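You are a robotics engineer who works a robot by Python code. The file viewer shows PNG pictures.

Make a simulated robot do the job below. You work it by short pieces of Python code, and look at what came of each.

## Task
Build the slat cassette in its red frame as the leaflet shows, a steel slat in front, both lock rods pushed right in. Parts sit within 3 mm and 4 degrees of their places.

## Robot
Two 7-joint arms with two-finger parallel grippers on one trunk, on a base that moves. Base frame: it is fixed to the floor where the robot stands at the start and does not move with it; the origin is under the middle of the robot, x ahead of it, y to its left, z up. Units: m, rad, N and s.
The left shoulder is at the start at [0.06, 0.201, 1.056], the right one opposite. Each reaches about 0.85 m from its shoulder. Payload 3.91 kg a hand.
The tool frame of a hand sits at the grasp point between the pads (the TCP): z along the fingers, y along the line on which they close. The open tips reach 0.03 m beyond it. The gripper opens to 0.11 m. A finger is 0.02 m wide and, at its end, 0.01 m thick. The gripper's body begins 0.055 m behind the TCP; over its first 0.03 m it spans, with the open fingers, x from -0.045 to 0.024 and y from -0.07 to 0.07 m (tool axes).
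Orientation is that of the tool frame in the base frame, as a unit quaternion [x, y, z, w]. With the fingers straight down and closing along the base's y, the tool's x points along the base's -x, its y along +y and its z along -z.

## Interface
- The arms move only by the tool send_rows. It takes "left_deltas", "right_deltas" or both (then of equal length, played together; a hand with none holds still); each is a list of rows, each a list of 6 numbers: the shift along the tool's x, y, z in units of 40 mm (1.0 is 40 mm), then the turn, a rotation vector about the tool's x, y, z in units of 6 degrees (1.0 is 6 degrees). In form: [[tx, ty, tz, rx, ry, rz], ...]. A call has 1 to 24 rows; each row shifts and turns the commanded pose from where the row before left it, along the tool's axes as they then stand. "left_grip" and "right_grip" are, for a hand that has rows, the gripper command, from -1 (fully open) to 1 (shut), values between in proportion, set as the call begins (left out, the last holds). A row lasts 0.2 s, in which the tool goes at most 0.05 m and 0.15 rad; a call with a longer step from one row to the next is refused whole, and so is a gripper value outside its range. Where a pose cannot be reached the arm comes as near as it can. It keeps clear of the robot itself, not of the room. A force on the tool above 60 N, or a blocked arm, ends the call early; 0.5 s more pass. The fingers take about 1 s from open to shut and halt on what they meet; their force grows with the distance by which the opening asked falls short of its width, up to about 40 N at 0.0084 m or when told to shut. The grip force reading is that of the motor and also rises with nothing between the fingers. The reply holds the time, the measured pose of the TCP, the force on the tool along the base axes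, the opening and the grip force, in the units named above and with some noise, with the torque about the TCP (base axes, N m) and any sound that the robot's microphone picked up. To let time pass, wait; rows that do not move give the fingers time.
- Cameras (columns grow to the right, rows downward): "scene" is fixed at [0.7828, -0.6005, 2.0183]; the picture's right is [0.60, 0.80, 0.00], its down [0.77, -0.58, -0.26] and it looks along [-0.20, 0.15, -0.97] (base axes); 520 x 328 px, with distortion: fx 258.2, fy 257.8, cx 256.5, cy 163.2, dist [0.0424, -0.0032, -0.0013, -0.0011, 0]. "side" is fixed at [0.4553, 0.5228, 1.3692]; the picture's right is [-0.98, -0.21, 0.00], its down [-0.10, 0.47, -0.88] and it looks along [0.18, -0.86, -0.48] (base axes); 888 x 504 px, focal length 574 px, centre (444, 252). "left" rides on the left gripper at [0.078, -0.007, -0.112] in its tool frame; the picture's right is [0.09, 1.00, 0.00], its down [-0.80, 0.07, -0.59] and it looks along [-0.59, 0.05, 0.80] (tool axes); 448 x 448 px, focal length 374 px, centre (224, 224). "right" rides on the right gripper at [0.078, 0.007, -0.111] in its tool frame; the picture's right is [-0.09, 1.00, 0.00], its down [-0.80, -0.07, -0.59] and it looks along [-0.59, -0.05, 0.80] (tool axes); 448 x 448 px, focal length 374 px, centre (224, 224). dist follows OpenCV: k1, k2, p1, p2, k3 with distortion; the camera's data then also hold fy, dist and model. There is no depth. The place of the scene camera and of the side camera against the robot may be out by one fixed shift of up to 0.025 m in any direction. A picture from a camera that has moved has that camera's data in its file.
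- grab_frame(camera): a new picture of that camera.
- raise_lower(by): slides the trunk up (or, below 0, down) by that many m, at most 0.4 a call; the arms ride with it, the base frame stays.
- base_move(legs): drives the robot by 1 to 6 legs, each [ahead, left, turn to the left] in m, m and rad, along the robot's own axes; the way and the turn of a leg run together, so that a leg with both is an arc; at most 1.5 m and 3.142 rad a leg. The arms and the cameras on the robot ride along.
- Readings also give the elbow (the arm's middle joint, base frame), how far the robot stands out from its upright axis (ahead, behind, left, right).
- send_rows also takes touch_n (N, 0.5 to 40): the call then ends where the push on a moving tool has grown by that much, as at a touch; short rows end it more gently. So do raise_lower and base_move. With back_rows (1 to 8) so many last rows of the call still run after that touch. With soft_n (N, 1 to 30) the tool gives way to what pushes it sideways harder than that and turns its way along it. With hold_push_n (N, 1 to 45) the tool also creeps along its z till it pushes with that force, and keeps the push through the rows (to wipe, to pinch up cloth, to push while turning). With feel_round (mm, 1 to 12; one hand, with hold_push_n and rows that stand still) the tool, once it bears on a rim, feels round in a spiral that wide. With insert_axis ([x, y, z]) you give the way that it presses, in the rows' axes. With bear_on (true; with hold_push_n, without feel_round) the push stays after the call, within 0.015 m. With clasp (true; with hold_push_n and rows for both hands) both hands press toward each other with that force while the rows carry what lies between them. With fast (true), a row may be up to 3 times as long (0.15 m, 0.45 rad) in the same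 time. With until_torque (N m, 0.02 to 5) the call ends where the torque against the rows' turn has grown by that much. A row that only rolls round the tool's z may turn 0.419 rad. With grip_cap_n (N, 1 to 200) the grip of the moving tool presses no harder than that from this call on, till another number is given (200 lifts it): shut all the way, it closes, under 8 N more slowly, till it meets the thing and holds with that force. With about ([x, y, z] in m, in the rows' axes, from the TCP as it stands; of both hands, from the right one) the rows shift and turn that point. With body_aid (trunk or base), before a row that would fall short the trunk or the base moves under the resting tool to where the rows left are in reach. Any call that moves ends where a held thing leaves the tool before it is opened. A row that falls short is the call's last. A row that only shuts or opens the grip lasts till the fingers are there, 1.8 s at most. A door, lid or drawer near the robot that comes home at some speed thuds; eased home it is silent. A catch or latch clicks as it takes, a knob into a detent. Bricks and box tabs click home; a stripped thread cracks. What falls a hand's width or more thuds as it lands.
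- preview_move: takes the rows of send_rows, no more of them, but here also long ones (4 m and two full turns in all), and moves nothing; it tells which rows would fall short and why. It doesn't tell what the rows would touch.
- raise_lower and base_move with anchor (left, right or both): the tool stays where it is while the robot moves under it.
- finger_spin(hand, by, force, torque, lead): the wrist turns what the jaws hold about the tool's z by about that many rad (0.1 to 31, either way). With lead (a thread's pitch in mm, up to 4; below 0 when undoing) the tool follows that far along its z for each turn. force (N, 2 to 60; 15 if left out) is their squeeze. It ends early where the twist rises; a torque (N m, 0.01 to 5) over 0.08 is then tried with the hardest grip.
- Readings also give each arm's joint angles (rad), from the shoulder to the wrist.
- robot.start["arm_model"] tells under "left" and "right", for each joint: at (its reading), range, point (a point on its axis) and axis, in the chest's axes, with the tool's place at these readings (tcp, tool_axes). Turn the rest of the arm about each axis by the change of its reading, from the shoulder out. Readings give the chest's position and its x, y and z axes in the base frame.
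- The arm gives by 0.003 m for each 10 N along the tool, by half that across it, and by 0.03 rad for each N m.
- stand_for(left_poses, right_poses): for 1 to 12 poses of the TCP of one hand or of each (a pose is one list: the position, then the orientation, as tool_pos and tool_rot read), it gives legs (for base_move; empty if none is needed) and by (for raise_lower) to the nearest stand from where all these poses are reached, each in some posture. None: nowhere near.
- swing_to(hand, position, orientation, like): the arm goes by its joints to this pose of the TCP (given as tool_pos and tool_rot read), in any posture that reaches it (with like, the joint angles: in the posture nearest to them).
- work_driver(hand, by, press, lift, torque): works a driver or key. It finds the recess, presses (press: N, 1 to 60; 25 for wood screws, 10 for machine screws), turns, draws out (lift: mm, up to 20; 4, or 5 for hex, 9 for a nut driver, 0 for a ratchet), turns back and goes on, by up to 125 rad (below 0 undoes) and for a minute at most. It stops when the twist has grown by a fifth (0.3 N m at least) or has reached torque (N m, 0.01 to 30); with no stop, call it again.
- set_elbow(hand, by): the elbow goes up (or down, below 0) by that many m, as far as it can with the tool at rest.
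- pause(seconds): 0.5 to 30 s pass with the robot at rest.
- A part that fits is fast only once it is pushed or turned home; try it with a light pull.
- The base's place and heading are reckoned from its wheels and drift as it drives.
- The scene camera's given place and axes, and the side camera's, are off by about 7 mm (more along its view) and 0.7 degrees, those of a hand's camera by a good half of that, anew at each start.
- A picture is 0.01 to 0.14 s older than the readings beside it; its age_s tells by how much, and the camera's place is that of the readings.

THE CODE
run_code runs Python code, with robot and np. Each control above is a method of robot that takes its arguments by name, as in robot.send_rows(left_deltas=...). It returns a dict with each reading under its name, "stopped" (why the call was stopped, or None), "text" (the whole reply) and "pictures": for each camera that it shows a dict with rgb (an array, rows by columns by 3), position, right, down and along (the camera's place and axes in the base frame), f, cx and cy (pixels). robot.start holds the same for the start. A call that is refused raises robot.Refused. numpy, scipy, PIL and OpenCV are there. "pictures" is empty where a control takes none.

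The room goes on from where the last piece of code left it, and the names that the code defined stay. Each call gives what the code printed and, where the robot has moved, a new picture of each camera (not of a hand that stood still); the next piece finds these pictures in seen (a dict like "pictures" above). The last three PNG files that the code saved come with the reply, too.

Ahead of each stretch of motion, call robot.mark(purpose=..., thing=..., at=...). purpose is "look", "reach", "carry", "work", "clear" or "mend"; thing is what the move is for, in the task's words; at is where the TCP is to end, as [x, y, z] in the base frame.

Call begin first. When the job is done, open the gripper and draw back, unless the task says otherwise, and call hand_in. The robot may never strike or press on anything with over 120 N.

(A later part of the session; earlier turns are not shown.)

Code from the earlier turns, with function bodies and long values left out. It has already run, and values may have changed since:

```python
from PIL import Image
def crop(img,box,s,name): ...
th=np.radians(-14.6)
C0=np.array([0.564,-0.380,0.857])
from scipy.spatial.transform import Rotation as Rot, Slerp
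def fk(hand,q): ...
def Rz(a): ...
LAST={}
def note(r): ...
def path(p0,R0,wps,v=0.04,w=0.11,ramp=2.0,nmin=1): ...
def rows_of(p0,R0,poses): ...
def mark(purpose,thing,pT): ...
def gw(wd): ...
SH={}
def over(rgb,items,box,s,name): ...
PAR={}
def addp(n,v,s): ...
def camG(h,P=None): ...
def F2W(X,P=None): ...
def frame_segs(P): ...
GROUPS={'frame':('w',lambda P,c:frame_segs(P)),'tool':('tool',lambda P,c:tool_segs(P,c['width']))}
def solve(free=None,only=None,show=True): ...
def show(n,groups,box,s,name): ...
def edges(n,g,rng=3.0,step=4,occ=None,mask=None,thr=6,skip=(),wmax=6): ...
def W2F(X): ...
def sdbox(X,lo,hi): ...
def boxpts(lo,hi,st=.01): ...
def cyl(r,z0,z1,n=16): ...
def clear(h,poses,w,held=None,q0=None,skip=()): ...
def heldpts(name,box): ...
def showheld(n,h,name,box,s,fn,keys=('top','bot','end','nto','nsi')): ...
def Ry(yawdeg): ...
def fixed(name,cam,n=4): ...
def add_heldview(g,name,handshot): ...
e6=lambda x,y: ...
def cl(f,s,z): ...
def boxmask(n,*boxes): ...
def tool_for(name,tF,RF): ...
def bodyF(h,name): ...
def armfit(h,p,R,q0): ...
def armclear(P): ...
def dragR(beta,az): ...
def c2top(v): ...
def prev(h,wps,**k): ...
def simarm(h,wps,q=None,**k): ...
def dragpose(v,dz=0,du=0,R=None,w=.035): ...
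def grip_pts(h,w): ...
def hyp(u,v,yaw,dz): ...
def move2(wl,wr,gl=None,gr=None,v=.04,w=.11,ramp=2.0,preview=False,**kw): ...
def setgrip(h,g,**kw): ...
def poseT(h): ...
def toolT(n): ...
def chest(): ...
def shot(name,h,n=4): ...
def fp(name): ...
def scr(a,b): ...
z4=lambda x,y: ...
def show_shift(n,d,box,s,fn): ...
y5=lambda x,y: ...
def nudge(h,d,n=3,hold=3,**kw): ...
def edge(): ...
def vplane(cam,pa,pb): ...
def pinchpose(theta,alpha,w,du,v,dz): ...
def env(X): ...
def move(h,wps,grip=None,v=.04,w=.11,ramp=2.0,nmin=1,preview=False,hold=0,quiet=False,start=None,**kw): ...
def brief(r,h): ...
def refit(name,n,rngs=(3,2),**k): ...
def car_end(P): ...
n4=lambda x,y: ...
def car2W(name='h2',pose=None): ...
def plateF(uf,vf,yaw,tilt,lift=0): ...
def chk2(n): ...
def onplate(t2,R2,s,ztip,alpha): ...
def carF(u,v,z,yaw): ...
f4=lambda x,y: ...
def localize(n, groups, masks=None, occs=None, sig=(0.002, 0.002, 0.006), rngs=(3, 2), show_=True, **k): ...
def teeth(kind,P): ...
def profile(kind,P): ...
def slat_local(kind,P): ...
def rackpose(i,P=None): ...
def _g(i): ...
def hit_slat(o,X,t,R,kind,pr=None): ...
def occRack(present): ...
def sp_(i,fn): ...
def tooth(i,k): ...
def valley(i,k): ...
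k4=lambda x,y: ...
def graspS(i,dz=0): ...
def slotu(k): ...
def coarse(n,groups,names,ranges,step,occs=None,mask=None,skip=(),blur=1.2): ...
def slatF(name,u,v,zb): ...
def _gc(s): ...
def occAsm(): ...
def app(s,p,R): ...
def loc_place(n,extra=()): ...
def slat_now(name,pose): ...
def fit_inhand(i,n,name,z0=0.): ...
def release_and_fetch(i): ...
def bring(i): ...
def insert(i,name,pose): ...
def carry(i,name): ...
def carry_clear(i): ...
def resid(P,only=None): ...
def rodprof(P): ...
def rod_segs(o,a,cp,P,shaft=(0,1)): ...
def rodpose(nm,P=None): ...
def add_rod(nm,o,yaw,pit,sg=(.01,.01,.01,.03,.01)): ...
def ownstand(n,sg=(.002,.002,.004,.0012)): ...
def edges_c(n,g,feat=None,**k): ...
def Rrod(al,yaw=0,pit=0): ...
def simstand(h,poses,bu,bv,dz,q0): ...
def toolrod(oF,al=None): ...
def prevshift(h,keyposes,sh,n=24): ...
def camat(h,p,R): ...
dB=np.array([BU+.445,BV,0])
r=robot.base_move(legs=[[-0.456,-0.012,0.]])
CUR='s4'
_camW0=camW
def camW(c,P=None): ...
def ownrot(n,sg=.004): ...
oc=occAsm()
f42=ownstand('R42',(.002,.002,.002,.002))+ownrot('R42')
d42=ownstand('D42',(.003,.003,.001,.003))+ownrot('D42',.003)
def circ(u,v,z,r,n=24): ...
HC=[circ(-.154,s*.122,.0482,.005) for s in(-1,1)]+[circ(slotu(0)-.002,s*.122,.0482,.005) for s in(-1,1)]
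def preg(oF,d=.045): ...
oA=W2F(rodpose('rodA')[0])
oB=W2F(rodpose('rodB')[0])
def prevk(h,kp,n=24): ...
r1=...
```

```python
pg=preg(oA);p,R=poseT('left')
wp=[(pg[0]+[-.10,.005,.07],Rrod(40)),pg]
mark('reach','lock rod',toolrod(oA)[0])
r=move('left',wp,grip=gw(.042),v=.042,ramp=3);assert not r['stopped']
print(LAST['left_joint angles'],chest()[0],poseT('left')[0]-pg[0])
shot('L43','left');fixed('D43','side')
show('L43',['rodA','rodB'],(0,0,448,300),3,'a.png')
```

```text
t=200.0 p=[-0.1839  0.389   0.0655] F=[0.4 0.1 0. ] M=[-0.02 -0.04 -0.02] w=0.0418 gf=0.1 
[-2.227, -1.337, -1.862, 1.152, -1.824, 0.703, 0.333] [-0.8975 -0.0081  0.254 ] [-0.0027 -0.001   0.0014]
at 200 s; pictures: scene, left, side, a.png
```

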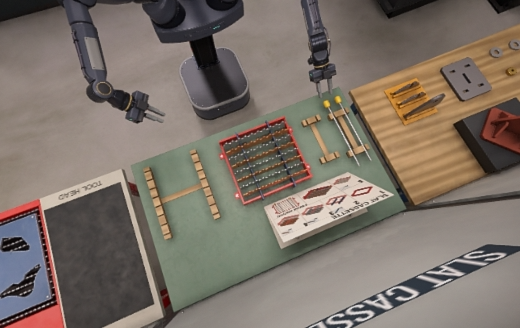

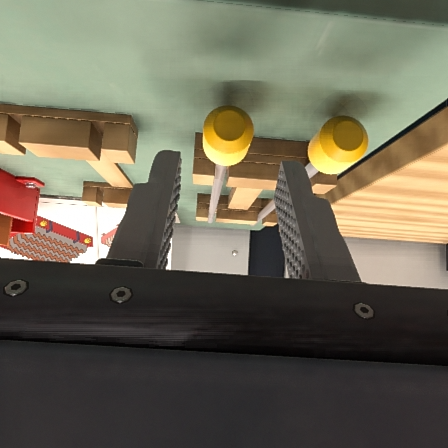

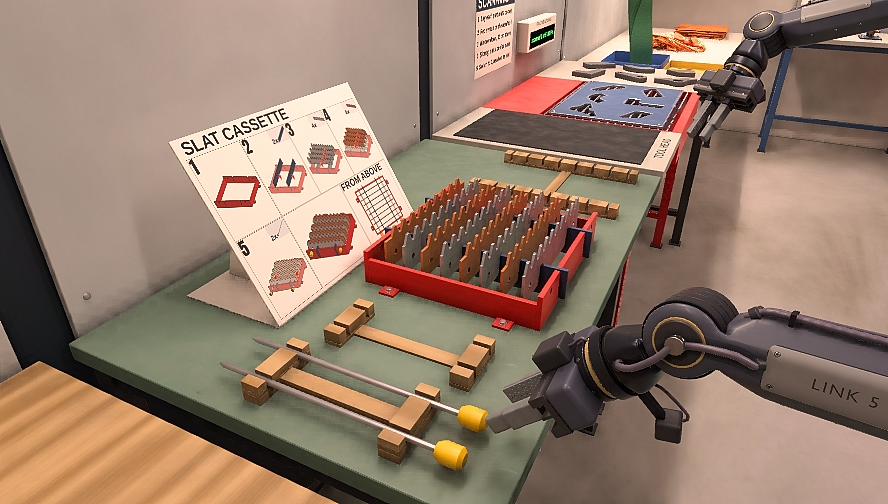

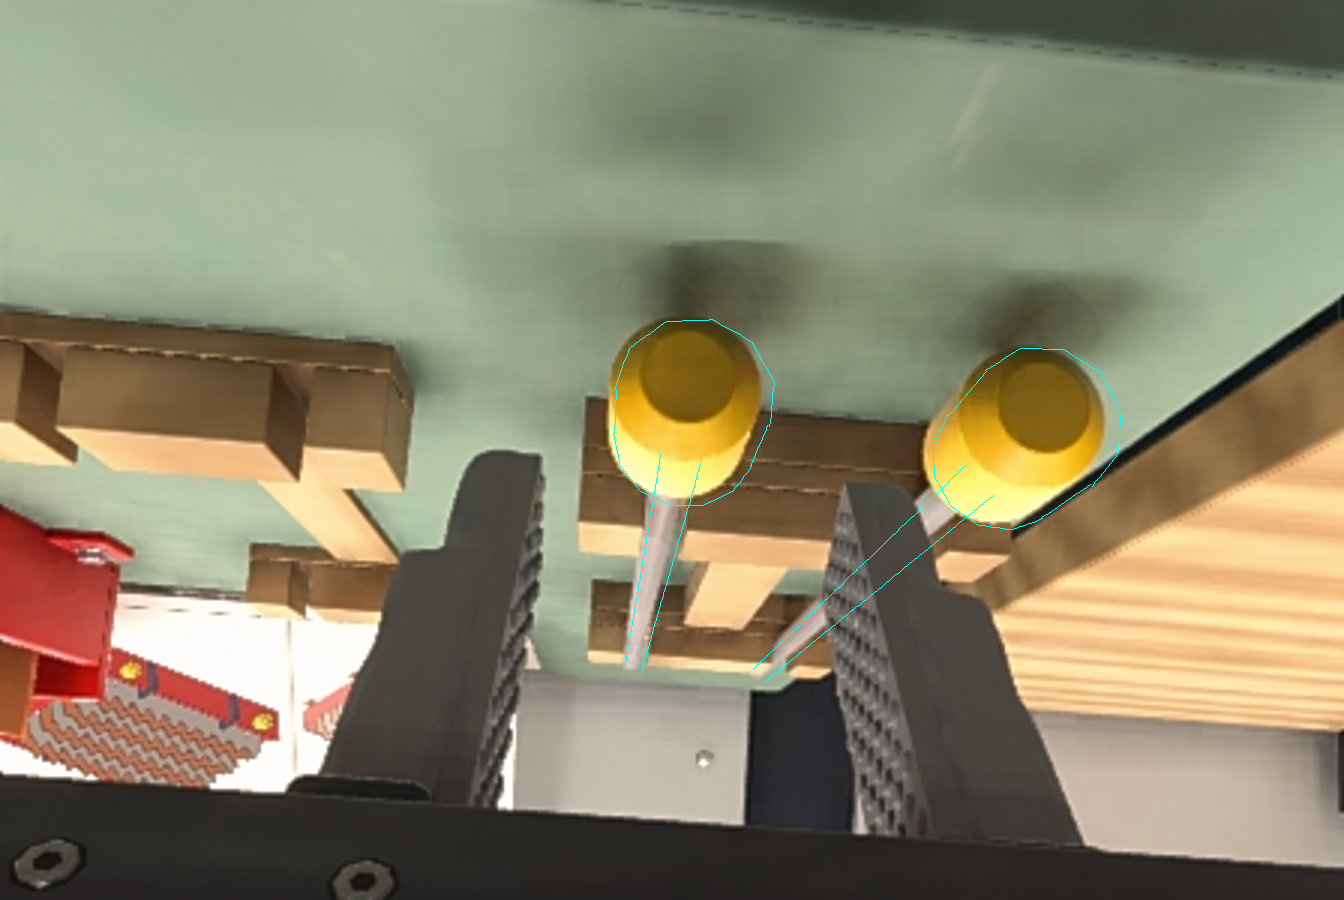

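```python
def yel(f): return (f[...,0]+f[...,1])/2-f[...,2]
def loc_rods(n,rods='AB',tips=()):
    fr=ownstand(n,(.004,.004,.006,.003))+ownrot(n,.003)
    coarse(n,['rod'+k for k in rods],fr[:2]+[fr[3]],[.006,.005,.004],.001,skip=('sh','tp'))
    for rg in(3,2,1.5):
        for k in rods:
            edges_c(n,'rod'+k,feat=yel,rng=rg,step=3,thr=8,skip=('sh','tp'))
            edges(n,'rod'+k+'s',rng=min(rg,2),step=4,thr=5,skip=('k','sh0','tp'))
        solve(fr,[n],show=rg<2)
    c=camW(n);g=camG('left');Rc=np.c_[c['right'],c['down'],c['along']];Rg=np.c_[g['right'],g['down'],g['along']];R=Rc@Rg.T
    return c['position']-R@g['position'],R
pose=loc_rods('L43');print(pose[0]-poseT('left')[0],Rot.from_matrix(pose[1]@poseT('left')[1].T).as_rotvec())
show('L43',['rodA','rodB'],(150,80,400,260),5,'a.png')
pz=poseT('left')
def pv(h,kp,start=None,n=24):
    p0,R0_=start or poseT(h);ps=[];p,R=p0,R0_;L=[]
    for a,B in kp: L.append(np.linalg.norm(a-p)+.02);p=a
    cnt=np.maximum(1,np.floor(np.array(L)/sum(L)*(n-1))).astype(int);p=p0
    while cnt.sum()>n: cnt[np.argmax(cnt)]-=1
    for (a,B),k in zip(kp,cnt): ps+=path(p,R,[(a,B)],v=9,w=9,ramp=0,nmin=int(k))[-k:];p,R=ps[-1]
    return cnt.tolist(),robot.preview_move(**{h+'_deltas':rows_of(p0,R0_,ps)})['text']
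print(pv('left',[toolrod(oA),toolrod((-.15,.39,.075)),toolrod((-.5,.0,.125)),toolrod((-.49,-.122,.048)),toolrod((-.154,-.122,.048))],pose))
print(pv('left',[toolrod(oA),toolrod((-.15,.39,.075)),toolrod((-.5,.19,.07)),toolrod((-.5,-.122,.048)),toolrod((-.154,-.122,.048))],pose))
print(pv('left',[toolrod(oA),toolrod((-.15,.39,.075)),toolrod((-.49,.122,.048)),toolrod((-.154,.122,.048))],pose))
```

```text
rms 0.899 134 qL43u=5.0±1.0 qL43v=0.0±0.9 qL43a=-6.9±2.6 qL43z=1.7±0.3 wL430=-0.3±1.5 wL431=-1.2±2.5 wL432=-7.1±1.6
[-0.0033  0.0018  0.0017] [-0.0072 -0.0007  0.    ]
([1, 1, 10, 3, 6], 'left hand would fall short: row 1, 2, 9, 10, 11, 12, 13, 14, 15, 16, 17, 18, 19, 20, 21 (row 1: joint 1, 2 at its end (1 is at the shoulder); short by 0.031 m and 0.0 rad; another posture of the arm reaches the last pose; with body_aid the robot looks for a place from which the rows are in reach)')
([1, 1, 7, 6, 6], 'left hand would fall short: row 1, 2, 11, 12, 13, 14, 15, 16, 17, 18, 19, 20, 21 (row 1: joint 1, 2 at its end (1 is at the shoulder); short by 0.031 m and 0.0 rad; another posture of the arm reaches the last pose; with body_aid the robot looks for a place from which the rows are in reach)')
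([1, 1, 10, 8], 'left hand would fall short: row 1, 2, 12, 13, 14, 15, 16, 17, 18, 19, 20 (row 1: joint 1, 2 at its end (1 is at the shoulder); short by 0.031 m and 0.0 rad; another posture of the arm reaches the last pose; with body_aid the robot looks for a place from which the rows are in reach)')
at 200 s; pictures: scene, side, a.png
```

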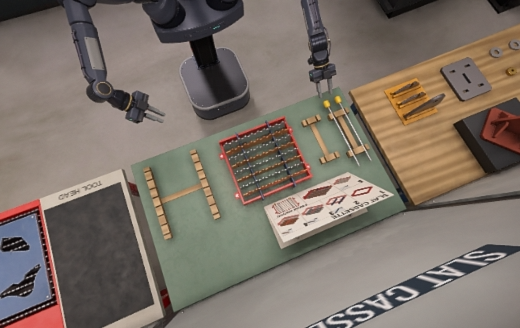

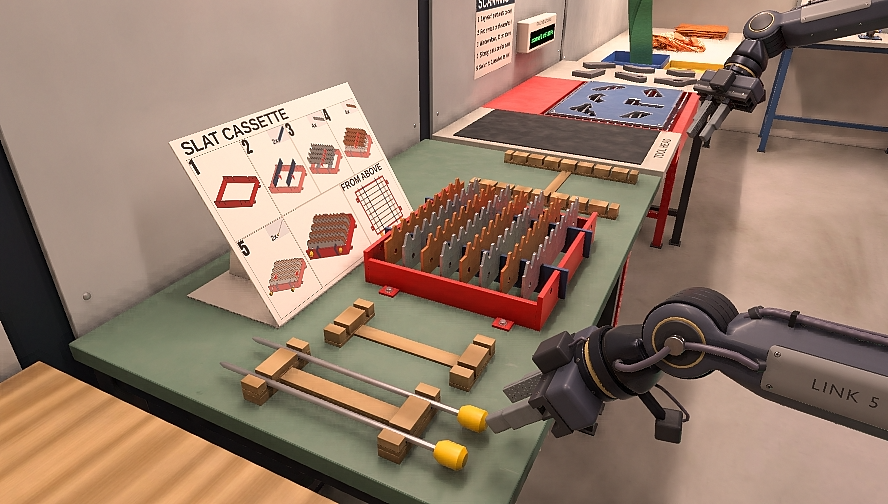

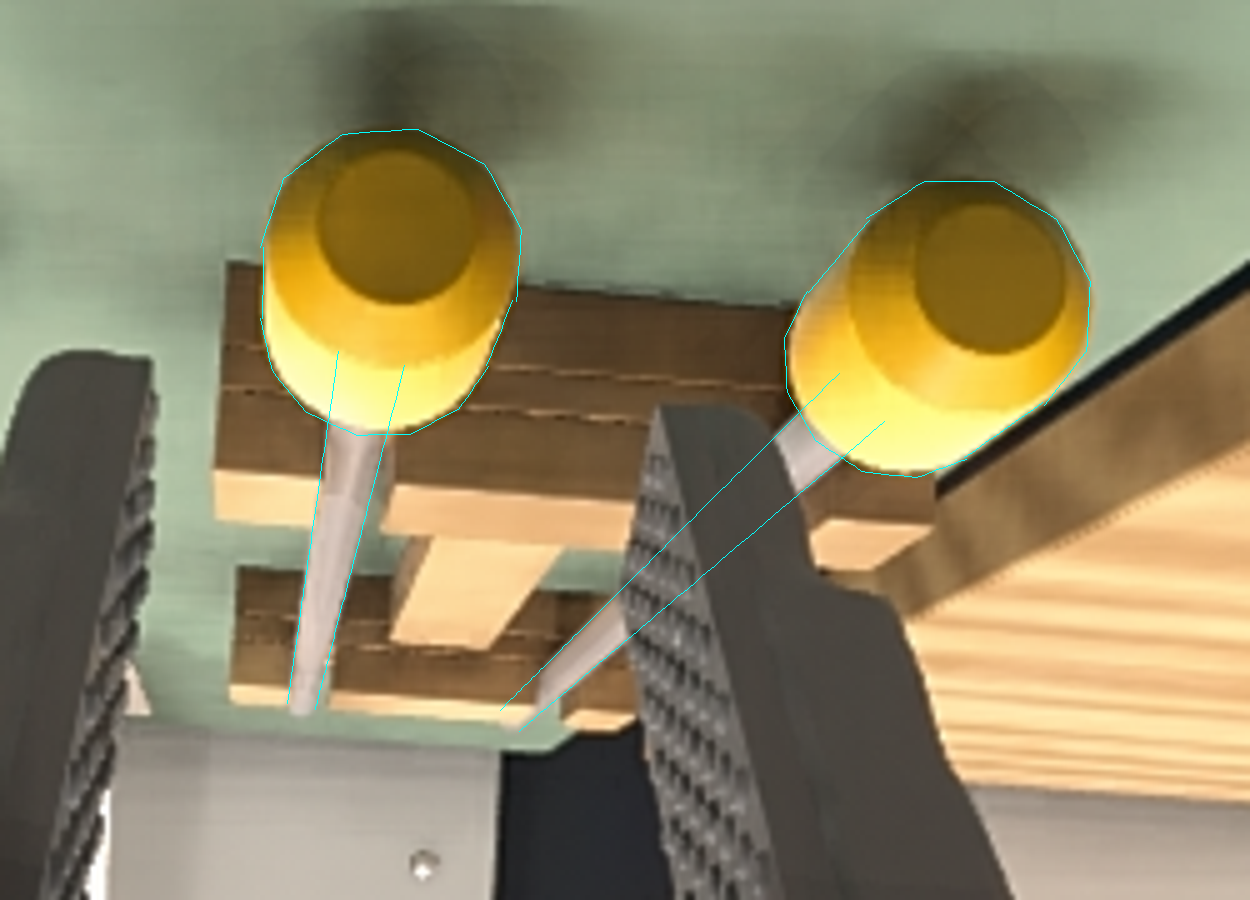

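```python
qn=np.array(LAST['left_joint angles']);o_,Rc_=chest()
def tcpq(q): 
    p,R,P=fk('left',q);return Rc_@p+o_,Rc_@R,P@Rc_.T+o_
res=[]
W2=(np.array([-.28,.39,.15]),Rrod(46))
for W1p in[(-.34,.39,.17),(-.40,.39,.2),(-.42,.37,.25),(-.46,.37,.2),(-.50,.37,.2)]:
    ps,o=simarm('left',[(np.array(W1p),Rrod(46))]);q1=o[-1][0]
    print(W1p,q1.round(2),round(o[-1][1],4))
    for like in([.47,.7,.16,1.4,-.23,.25,-.39],[.9,.7,.7,1.4,-1.,.4,0.2],[0,.7,-.5,1.4,.9,.4,-1.2],[-.3,1.,-.9,1.4,1.2,.7,-1.2]):
        q2,e,_=armfit('left',*W2,np.array(like));T=[tcpq(q1+(q2-q1)*t) for t in np.linspace(0,1,30)];Pp=np.array([t[0] for t in T])
        d=W2[0]-W1p;tt=np.clip((Pp-W1p)@d/(d@d),0,1);dev=np.linalg.norm(Pp-W1p-tt[:,None]*d,axis=1).max()
        print('    ',q2.round(2),'dev',dev.round(3),'minz',Pp[:,2].min().round(3),'maxu',Pp[:,0].max().round(3))
```

```text
(-0.34, 0.39, 0.17) [-1.78 -1.01 -1.64  1.8  -1.76  0.81  0.57] 0.0
     [ 0.55  0.59  0.2   1.59 -0.21  0.12 -0.39] dev 0.316 minz 0.15 maxu -0.279
     [ 0.79  0.64  0.55  1.59 -1.1   0.22  0.37] dev 0.36 minz 0.15 maxu -0.277
     [ 0.25  0.59 -0.23  1.59  1.05  0.21 -1.49] dev 0.262 minz 0.15 maxu -0.279
     [-0.2   0.78 -0.94  1.59  1.61  0.56 -1.73] dev 0.198 minz 0.15 maxu -0.28
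(-0.4, 0.39, 0.2) [-1.57 -0.93 -1.47  1.97 -1.66  0.82  0.56] 0.0
     [ 0.55  0.59  0.2   1.59 -0.21  0.12 -0.39] dev 0.23 minz 0.15 maxu -0.28
     [ 0.79  0.64  0.55  1.59 -1.1   0.22  0.37] dev 0.271 minz 0.15 maxu -0.28
     [ 0.25  0.59 -0.23  1.59  1.05  0.21 -1.49] dev 0.184 minz 0.15 maxu -0.28
     [-0.2   0.78 -0.94  1.59  1.61  0.56 -1.73] dev 0.124 minz 0.15 maxu -0.28
(-0.42, 0.37, 0.25) [-1.52 -0.87 -1.3   2.   -1.54  0.93  0.57] 0.0
     [ 0.55  0.59  0.2   1.59 -0.21  0.12 -0.39] dev 0.169 minz 0.15 maxu -0.28
     [ 0.79  0.64  0.55  1.59 -1.1   0.22  0.37] dev 0.209 minz 0.15 maxu -0.28
     [ 0.25  0.59 -0.23  1.59  1.05  0.21 -1.49] dev 0.131 minz 0.15 maxu -0.28
     [-0.2   0.78 -0.94  1.59  1.61  0.56 -1.73] dev 0.085 minz 0.15 maxu -0.28
(-0.46, 0.37, 0.2) [-1.37 -0.92 -1.33  2.17 -1.67  0.83  0.63] 0.0
     [ 0.55  0.59  0.2   1.59 -0.21  0.12 -0.39] dev 0.185 minz 0.15 maxu -0.28
     [ 0.79  0.64  0.55  1.59 -1.1   0.22  0.37] dev 0.224 minz 0.15 maxu -0.28
     [ 0.25  0.59 -0.23  1.59  1.05  0.21 -1.49] dev 0.147 minz 0.15 maxu -0.28
     [-0.2   0.78 -0.94  1.59  1.61  0.56 -1.73] dev 0.092 minz 0.15 maxu -0.28
(-0.5, 0.37, 0.2) [-1.21 -0.95 -1.22  2.27 -1.62  0.83  0.59] 0.0
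     [ 0.55  0.59  0.2   1.59 -0.21  0.12 -0.39] dev 0.171 minz 0.15 maxu -0.28
     [ 0.79  0.64  0.55  1.59 -1.1   0.22  0.37] dev 0.207 minz 0.15 maxu -0.28
     [ 0.25  0.59 -0.23  1.59  1.05  0.21 -1.49] dev 0.137 minz 0.15 maxu -0.28
     [-0.2   0.78 -0.94  1.59  1.61  0.56 -1.73] dev 0.083 minz 0.15 maxu -0.28
at 200 s; pictures: none, as the robot has not moved
```

```python
W1=(np.array([-.44,.38,.225]),Rrod(46));W2=preg(oA,.12);W2=(W2[0]+[0,0,.005],W2[1])
def tobase(p,R):
    Q=Rz(PAR[CUR+'a']);p=Q.T@(p-[PAR[CUR+'u'],PAR[CUR+'v'],PAR.get(CUR+'z',0)]);R=Q.T@R
    return [float(x) for x in Rz(th)@p+C0],[float(x) for x in Rot.from_matrix(Rz(th)@R).as_quat()]
print(tobase(*poseT('left')),LAST['left_tool_pos'],LAST['left_tool_rot'])
prev('left',[W1],v=.045)
mark('mend','lock rod',W2[0])
r=move('left',[W1],v=.045,ramp=2);assert not r['stopped']
q1=np.array(LAST['left_joint angles']);o_,Rc_=chest();W1p=poseT('left')[0]
q2,e,_=armfit('left',*W2,np.array([0.25,0.7,-0.23,1.45,1.05,0.21,-1.49]));Pp=np.array([tcpq(q1+(q2-q1)*t)[0] for t in np.linspace(0,1,30)])
d=W2[0]-W1p;tt=np.clip((Pp-W1p)@d/(d@d),0,1);dev=np.linalg.norm(Pp-W1p-tt[:,None]*d,axis=1).max()
print(q1,q2.round(2),dev,Pp[:,2].min(),Pp[:,0].max(),W2[0])
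assert dev<.195
pb,qb=tobase(*W2)
r=robot.swing_to(hand='left',position=pb,orientation=qb,like=[float(x) for x in q2]);note(r);brief(r,'left');print(LAST['left_joint angles'],chest()[0])
shot('L44','left');show('L44',['rodA','rodB'],(0,0,448,300),3,'a.png')
```

```text
([0.4736010537646147, 0.04622685905092322, 0.9224998318087849], [0.12222573102340573, 0.9127085306195856, -0.04767203613650583, 0.3869772419414744]) [0.4756, 0.0462, 0.9219] [0.122, 0.913, -0.049, 0.386]
9 every row is in reach
t=202.4 p=[-0.4388  0.3802  0.2239] F=[-0.3 -0.2 -0.7] M=[ 0.02  0.01 -0.01] w=0.0418 gf=0.1 
[-1.424 -0.881 -1.321  2.059 -1.559  0.846  0.546] [ 0.21  0.76 -0.29  1.4   1.03  0.24 -1.41] 0.16236583710313476 0.12119024768243078 -0.2351271889145642 [-0.2351  0.3908  0.1212]
t=206.2 p=[-0.2347  0.3906  0.1221] F=[-0.4 -0.1  0.3] M=[-0.01  0.01 -0.01] w=0.0418 gf=0.1 
[0.241, 0.75, -0.25, 1.403, 0.974, 0.23, -1.375] [-0.8983 -0.0089  0.2532]
at 206 s; pictures: scene, left, side, a.png
```

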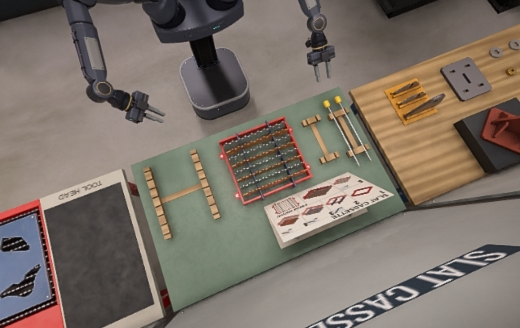

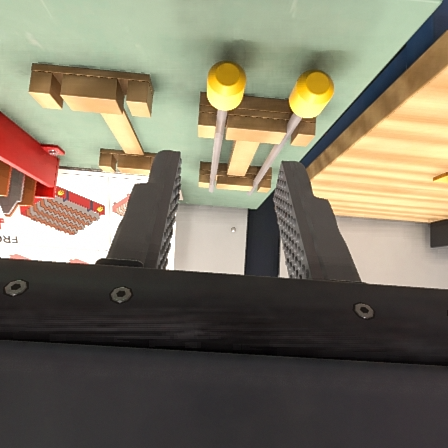

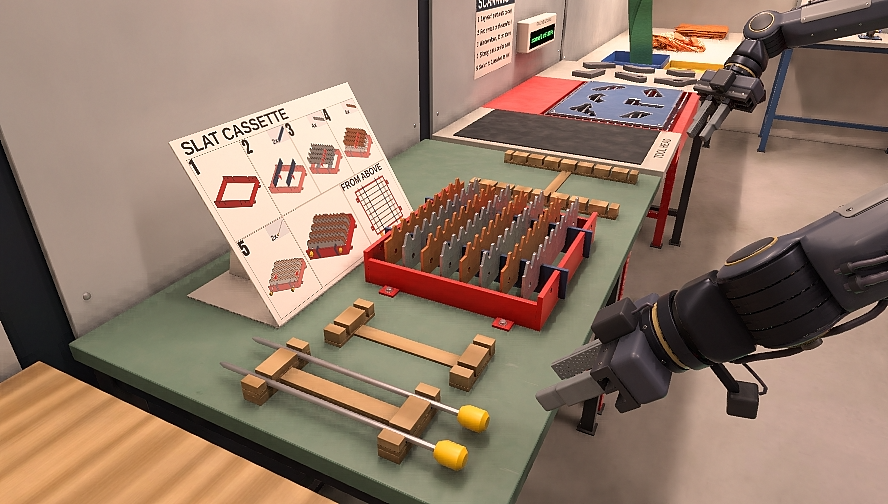

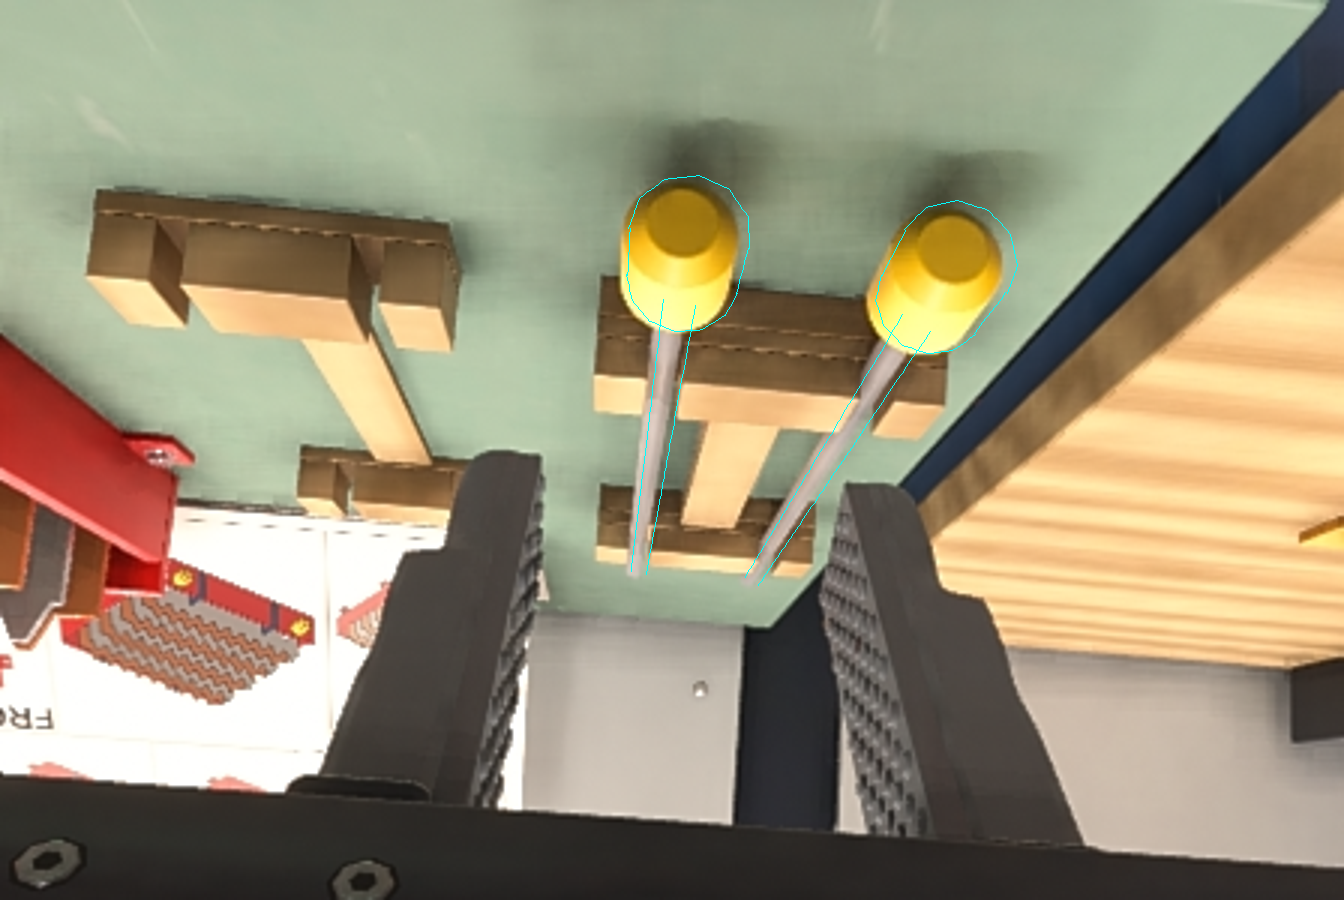

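```python
pose=loc_rods('L44');print(pose[0]-poseT('left')[0],Rot.from_matrix(pose[1]@poseT('left')[1].T).as_rotvec())
show('L44',['rodA','rodB'],(170,40,370,220),5,'a.png')
print(pv('left',[toolrod(oA),toolrod((-.15,.39,.075)),toolrod((-.5,.0,.125)),toolrod((-.49,-.122,.048)),toolrod((-.154,-.122,.048))],pose))
print(pv('left',[toolrod(oA),toolrod((-.15,.39,.075)),toolrod((-.5,.19,.07)),toolrod((-.5,-.122,.048)),toolrod((-.154,-.122,.048))],pose))
print(pv('left',[toolrod(oB),toolrod((-.15,.45,.075)),toolrod((-.49,.122,.048)),toolrod((-.154,.122,.048))],pose))
print(clear('left',path(*pose,[toolrod(oA)]),.042,skip=(('fing','rods'),)))
```

```text
rms 0.859 138 qL44u=4.6±1.1 qL44v=0.6±1.0 qL44a=-4.7±2.6 qL44z=1.1±0.6 wL440=1.6±1.9 wL441=-0.0±2.5 wL442=-4.2±2.2
[-0.0046  0.0019  0.0009] [-0.0043  0.0014  0.0029]
([2, 1, 9, 2, 6], 'every row is in reach')
([2, 1, 7, 5, 6], 'every row is in reach')
([3, 1, 10, 7], 'every row is in reach')
[(('fing', 'table'), np.float64(0.0067), 5), (('fing', 'rack'), np.float64(0.0219), 5), (('body', 'rods'), np.float64(0.0459), 5), (('body', 'table'), np.float64(0.0549), 5), (('cam', 'table'), np.float64(0.082), 5), (('body', 'rack'), np.float64(0.0887), 5), (('body', 'wood'), np.float64(0.0934), 5)]
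at 206 s; pictures: scene, side, a.png
```

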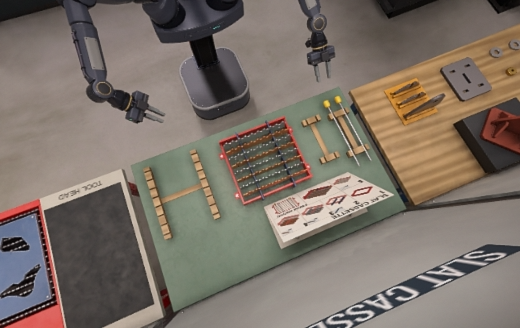

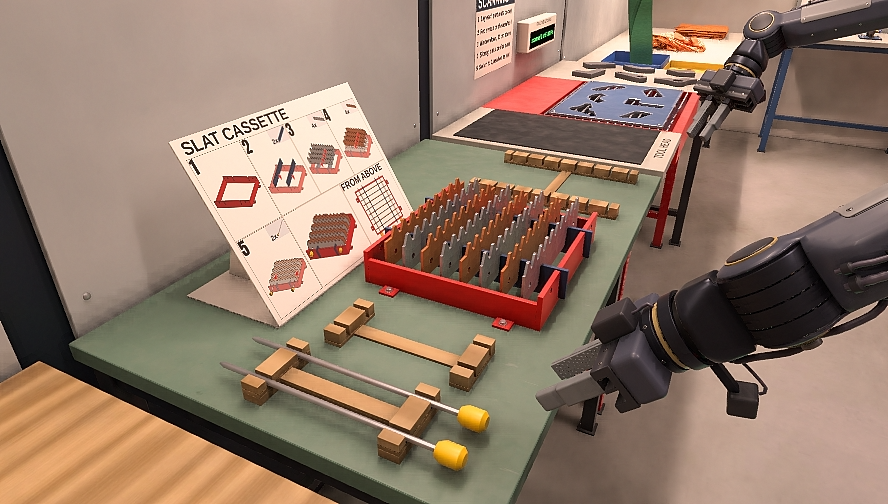

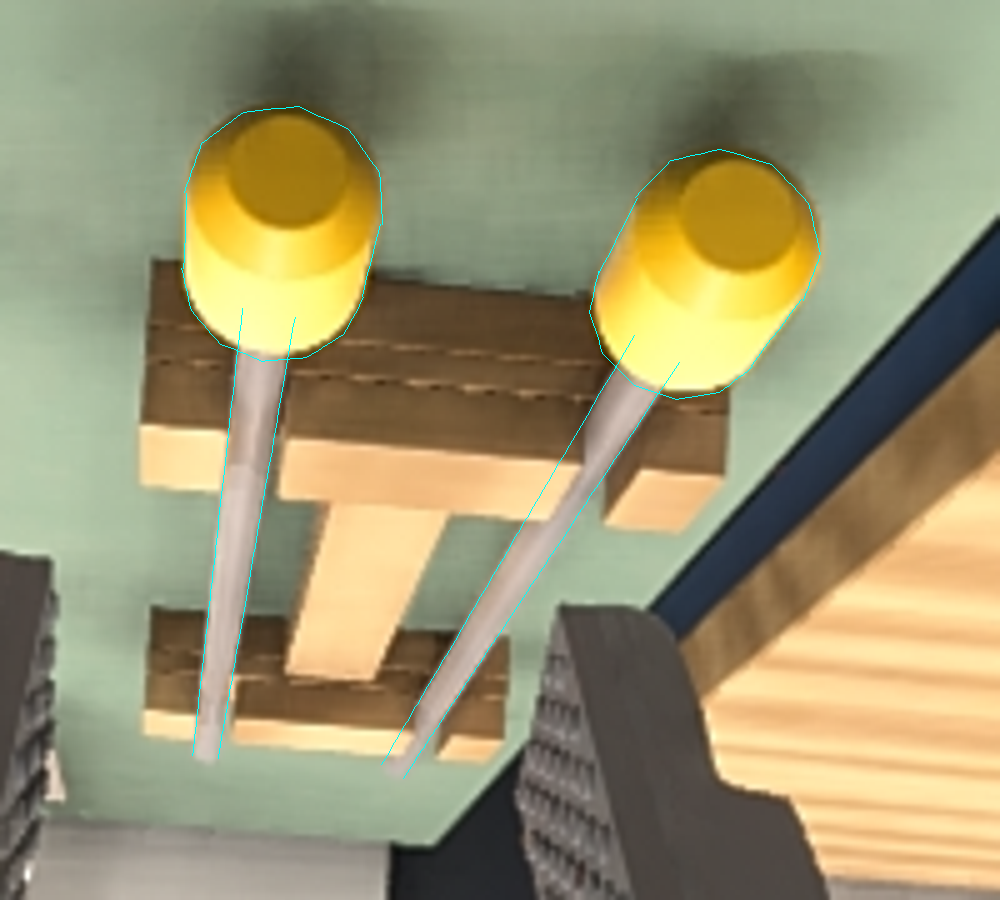

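```python
g=toolrod(oA);mark('reach','lock rod',g[0])
pr0=poseT('left')[0]
r=move('left',[g],v=.03,ramp=3,start=pose,hold=1);assert not r['stopped']
print(poseT('left')[0]+pose[0]-pr0-g[0],LAST['left_joint angles'])
shot('L45','left');fixed('D45','side',6)
def toolpose_cam(n,h='left'):
    c=camW(n);g=camG(h);Rc=np.c_[c['right'],c['down'],c['along']];Rg=np.c_[g['right'],g['down'],g['along']];R=Rc@Rg.T
    return c['position']-R@g['position'],R
for a in'uvaz': addp('qL45'+a,PAR['qL44'+a],.003)
SH['L45']['stand']='qL45'
show('L45',['rodA','rodB'],(100,100,448,300),3.5,'a.png')
def fingers(p,R,w):
    out=[]
    for s in(-1,1):
        for y in(w/2,): out.append(np.array([(.01,s*y,-.03),(.01,s*y,.03),(-.01,s*y,.03),(-.01,s*y,-.03)])@R.T+p)
    return out
p,R=toolpose_cam('L45')
over(SH['D45']['rgb'],[(camW('D40'),list(GROUPS['rodA'][1](PAR,SH['D40']).values()),'cyan'),(camW('D40'),fingers(p,R,.042),'red')],(420,350,560,480),8,'b.png')
```

```text
t=208.3 p=[-0.1446  0.3881  0.0254] F=[ 1.2  0.2 -0.2] M=[ 0.   -0.01  0.01] w=0.0418 gf=0.1 
[-0.0004  0.0004 -0.0015] [0.248, 1.175, -0.335, 0.904, 0.937, 0.312, -1.189]
at 208 s; pictures: scene, left, side, a.png, b.png
```

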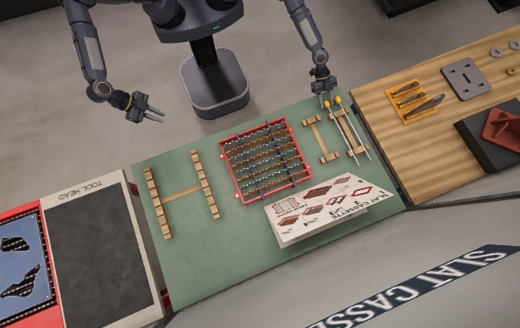

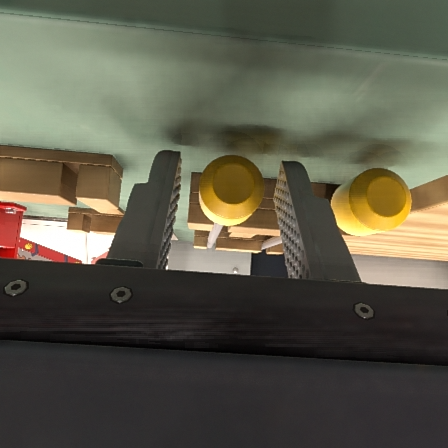

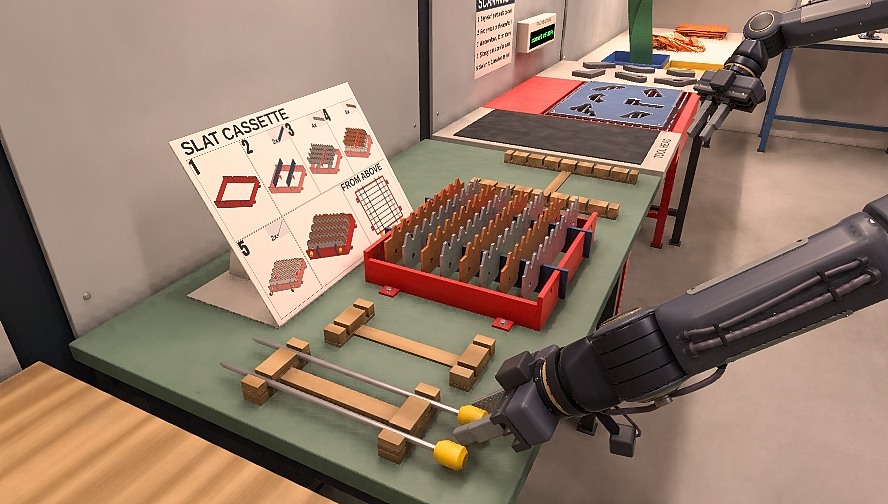

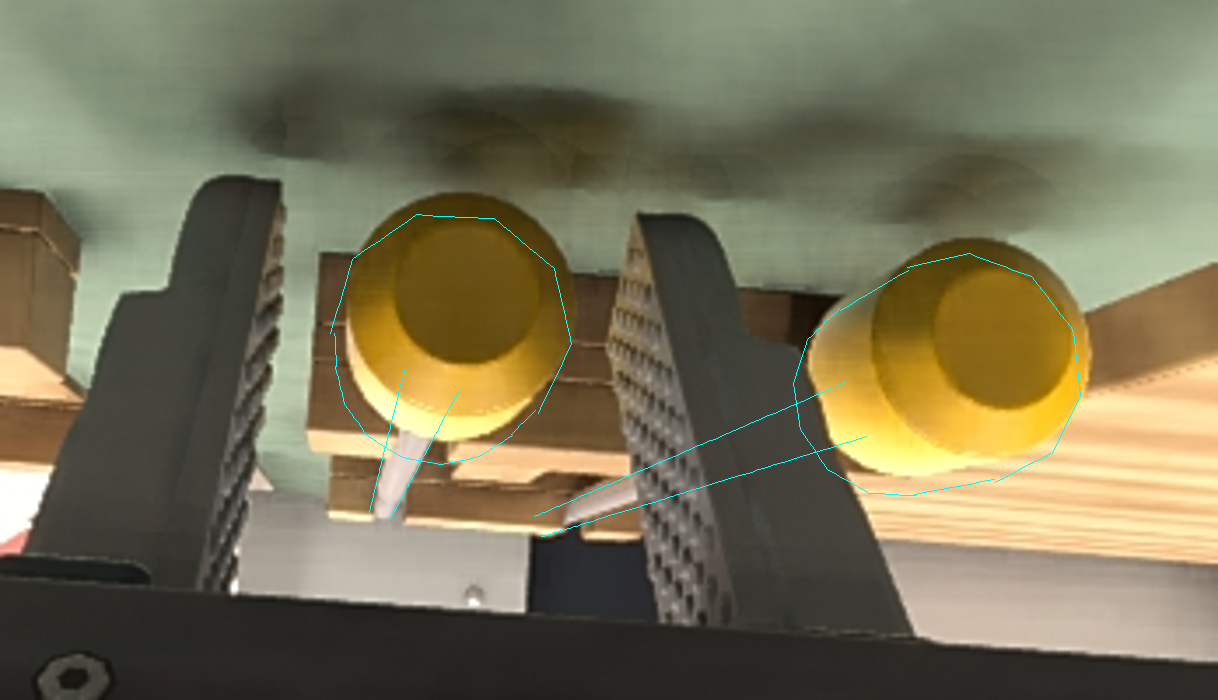

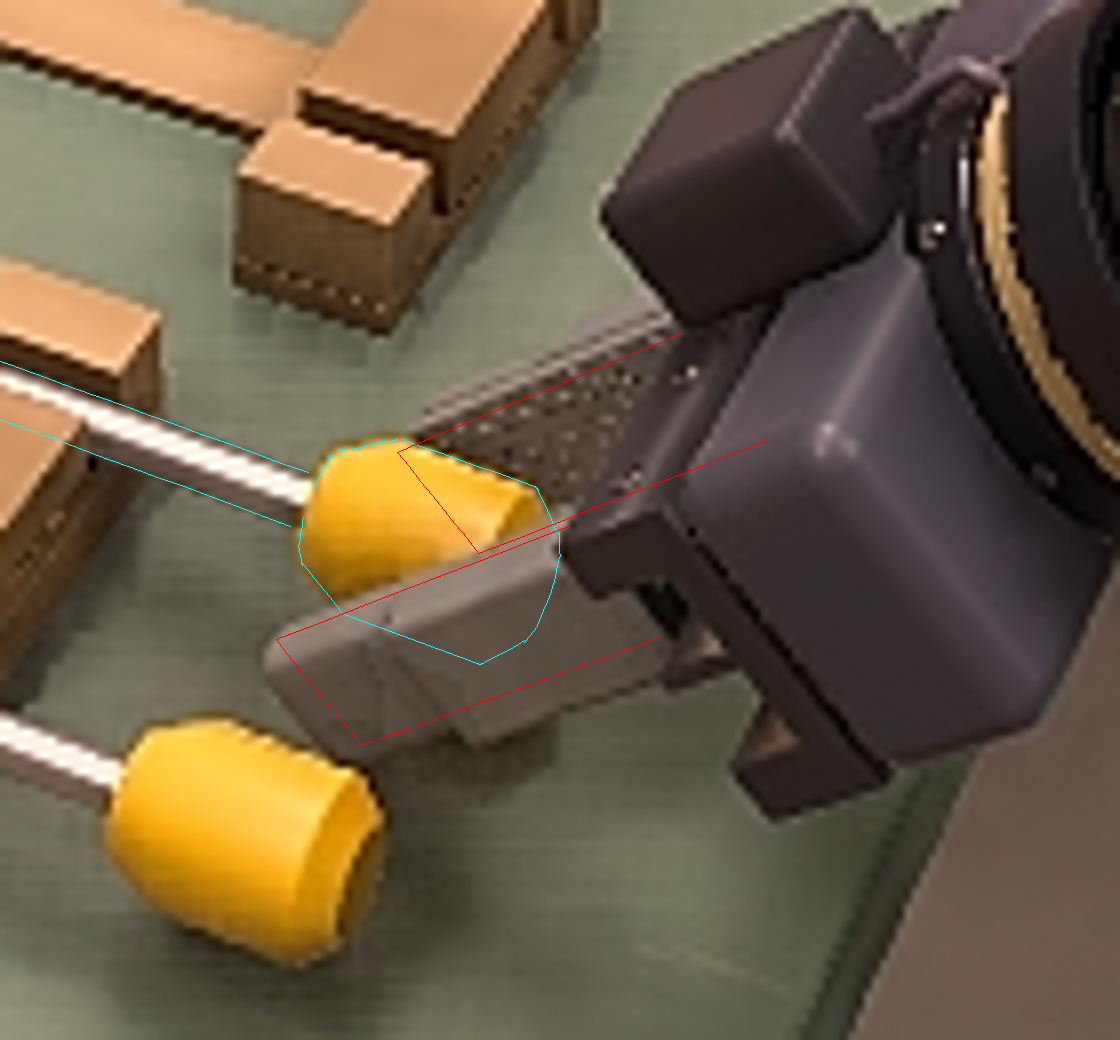

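```python
SH['L45']['stand']='qL44'
p,R=loc_rods('L45');o,a=rodpose('rodA');print('barrel centre in tool',R.T@(o-a*.018-p),'axis',R.T@a, W2F(p))
show('L45',['rodA','rodB'],(100,100,448,300),3.5,'a.png')
over(SH['D45']['rgb'],[(camW('D40'),list(GROUPS['rodA'][1](PAR,SH['D40']).values()),'cyan'),(camW('D40'),fingers(p,R,.042),'red')],(420,350,560,480),8,'b.png')
```

```text
rms 0.99 136 qL45u=3.7±1.0 qL45v=-0.4±0.8 qL45a=-6.1±2.6 qL45z=3.6±0.2 wL450=-0.7±1.1 wL451=-1.3±2.6 wL452=-4.6±1.2
barrel centre in tool [-0.0015  0.0003  0.0174] axis [-0.6921  0.0036  0.7218] [-0.163   0.3908  0.036 ]
at 208 s; pictures: a.png, b.png
```

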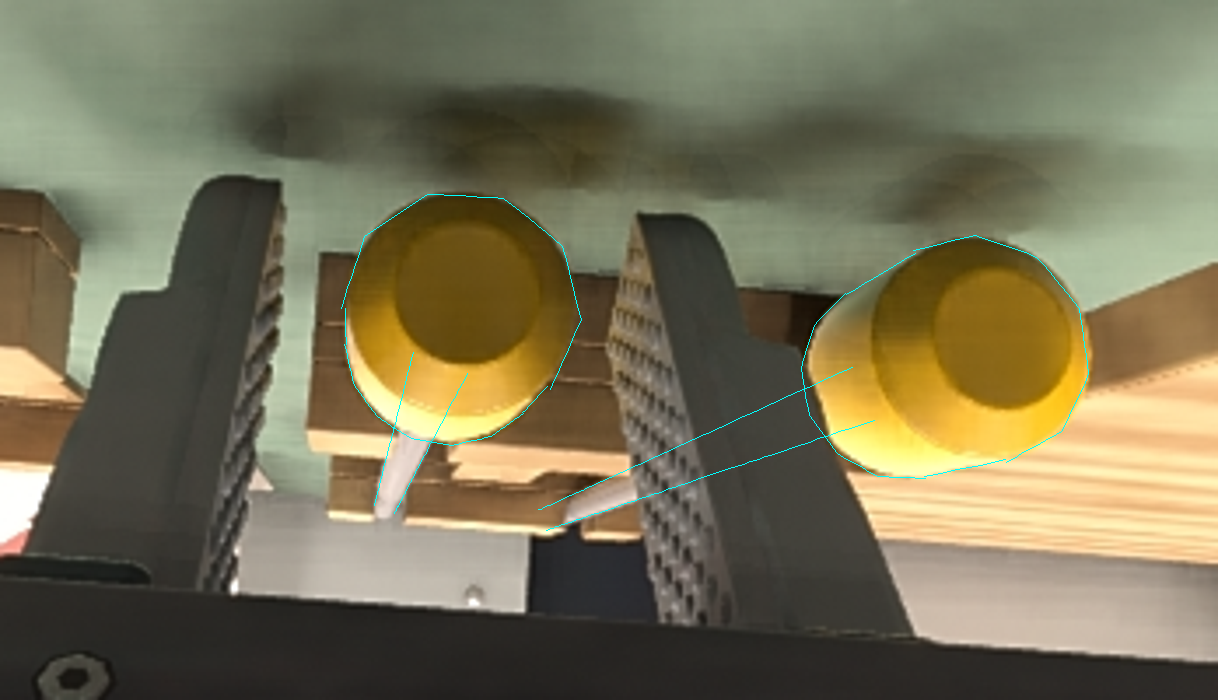

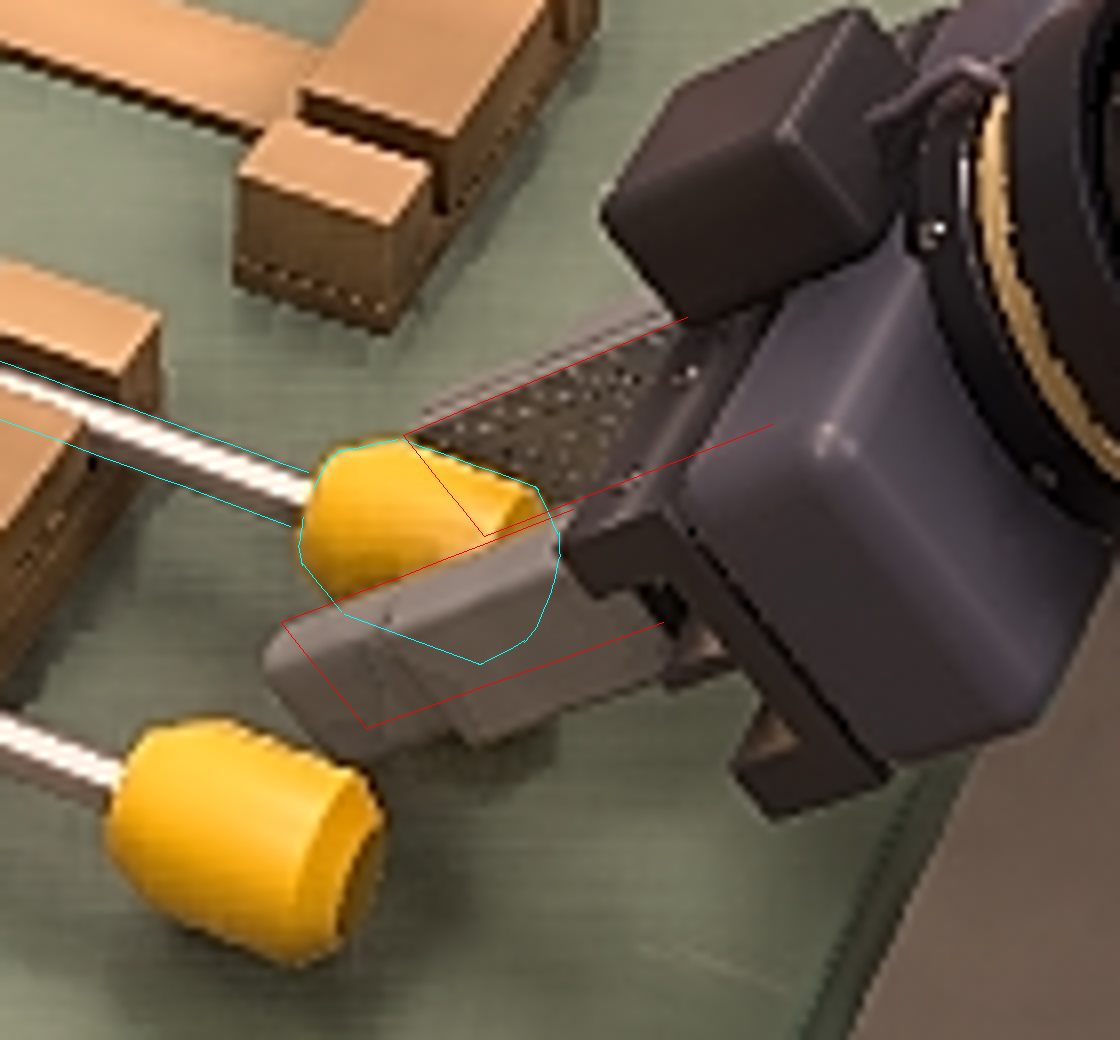

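```python
r=setgrip('left',1);assert .022<r['left_gripper_width']<.028
shot('L46','left')
p,R=poseT('left');mark('carry','lock rod',toolrod((-.485,-.122,.048))[0])
r=move('left',[(p+[-.001,0,.02],R),(p+[-.02,-.003,.06],R)],v=.02,ramp=2)
shot('L47','left');fixed('D47','side',6)
a=np.hstack([SH[n]['rgb'][140:280,160:300] for n in('L45','L46','L47')]);Image.fromarray(a).resize((1470,490),Image.BICUBIC).save('a.png')
crop(SH['D47']['rgb'],(220,260,600,480),3.5,'b.png')
```

```text
t=209.2 p=[-0.145   0.3865  0.0257] F=[ 0.2  0.3 -0.2] M=[-0.02 -0.24 -0.01] w=0.0247 gf=39.9 
t=210.8 p=[-0.1652  0.3849  0.0862] F=[ 0.5  0.6 -1.4] M=[-0.    0.12 -0.03] w=0.0247 gf=39.9
at 211 s; pictures: scene, left, side, a.png, b.png
```

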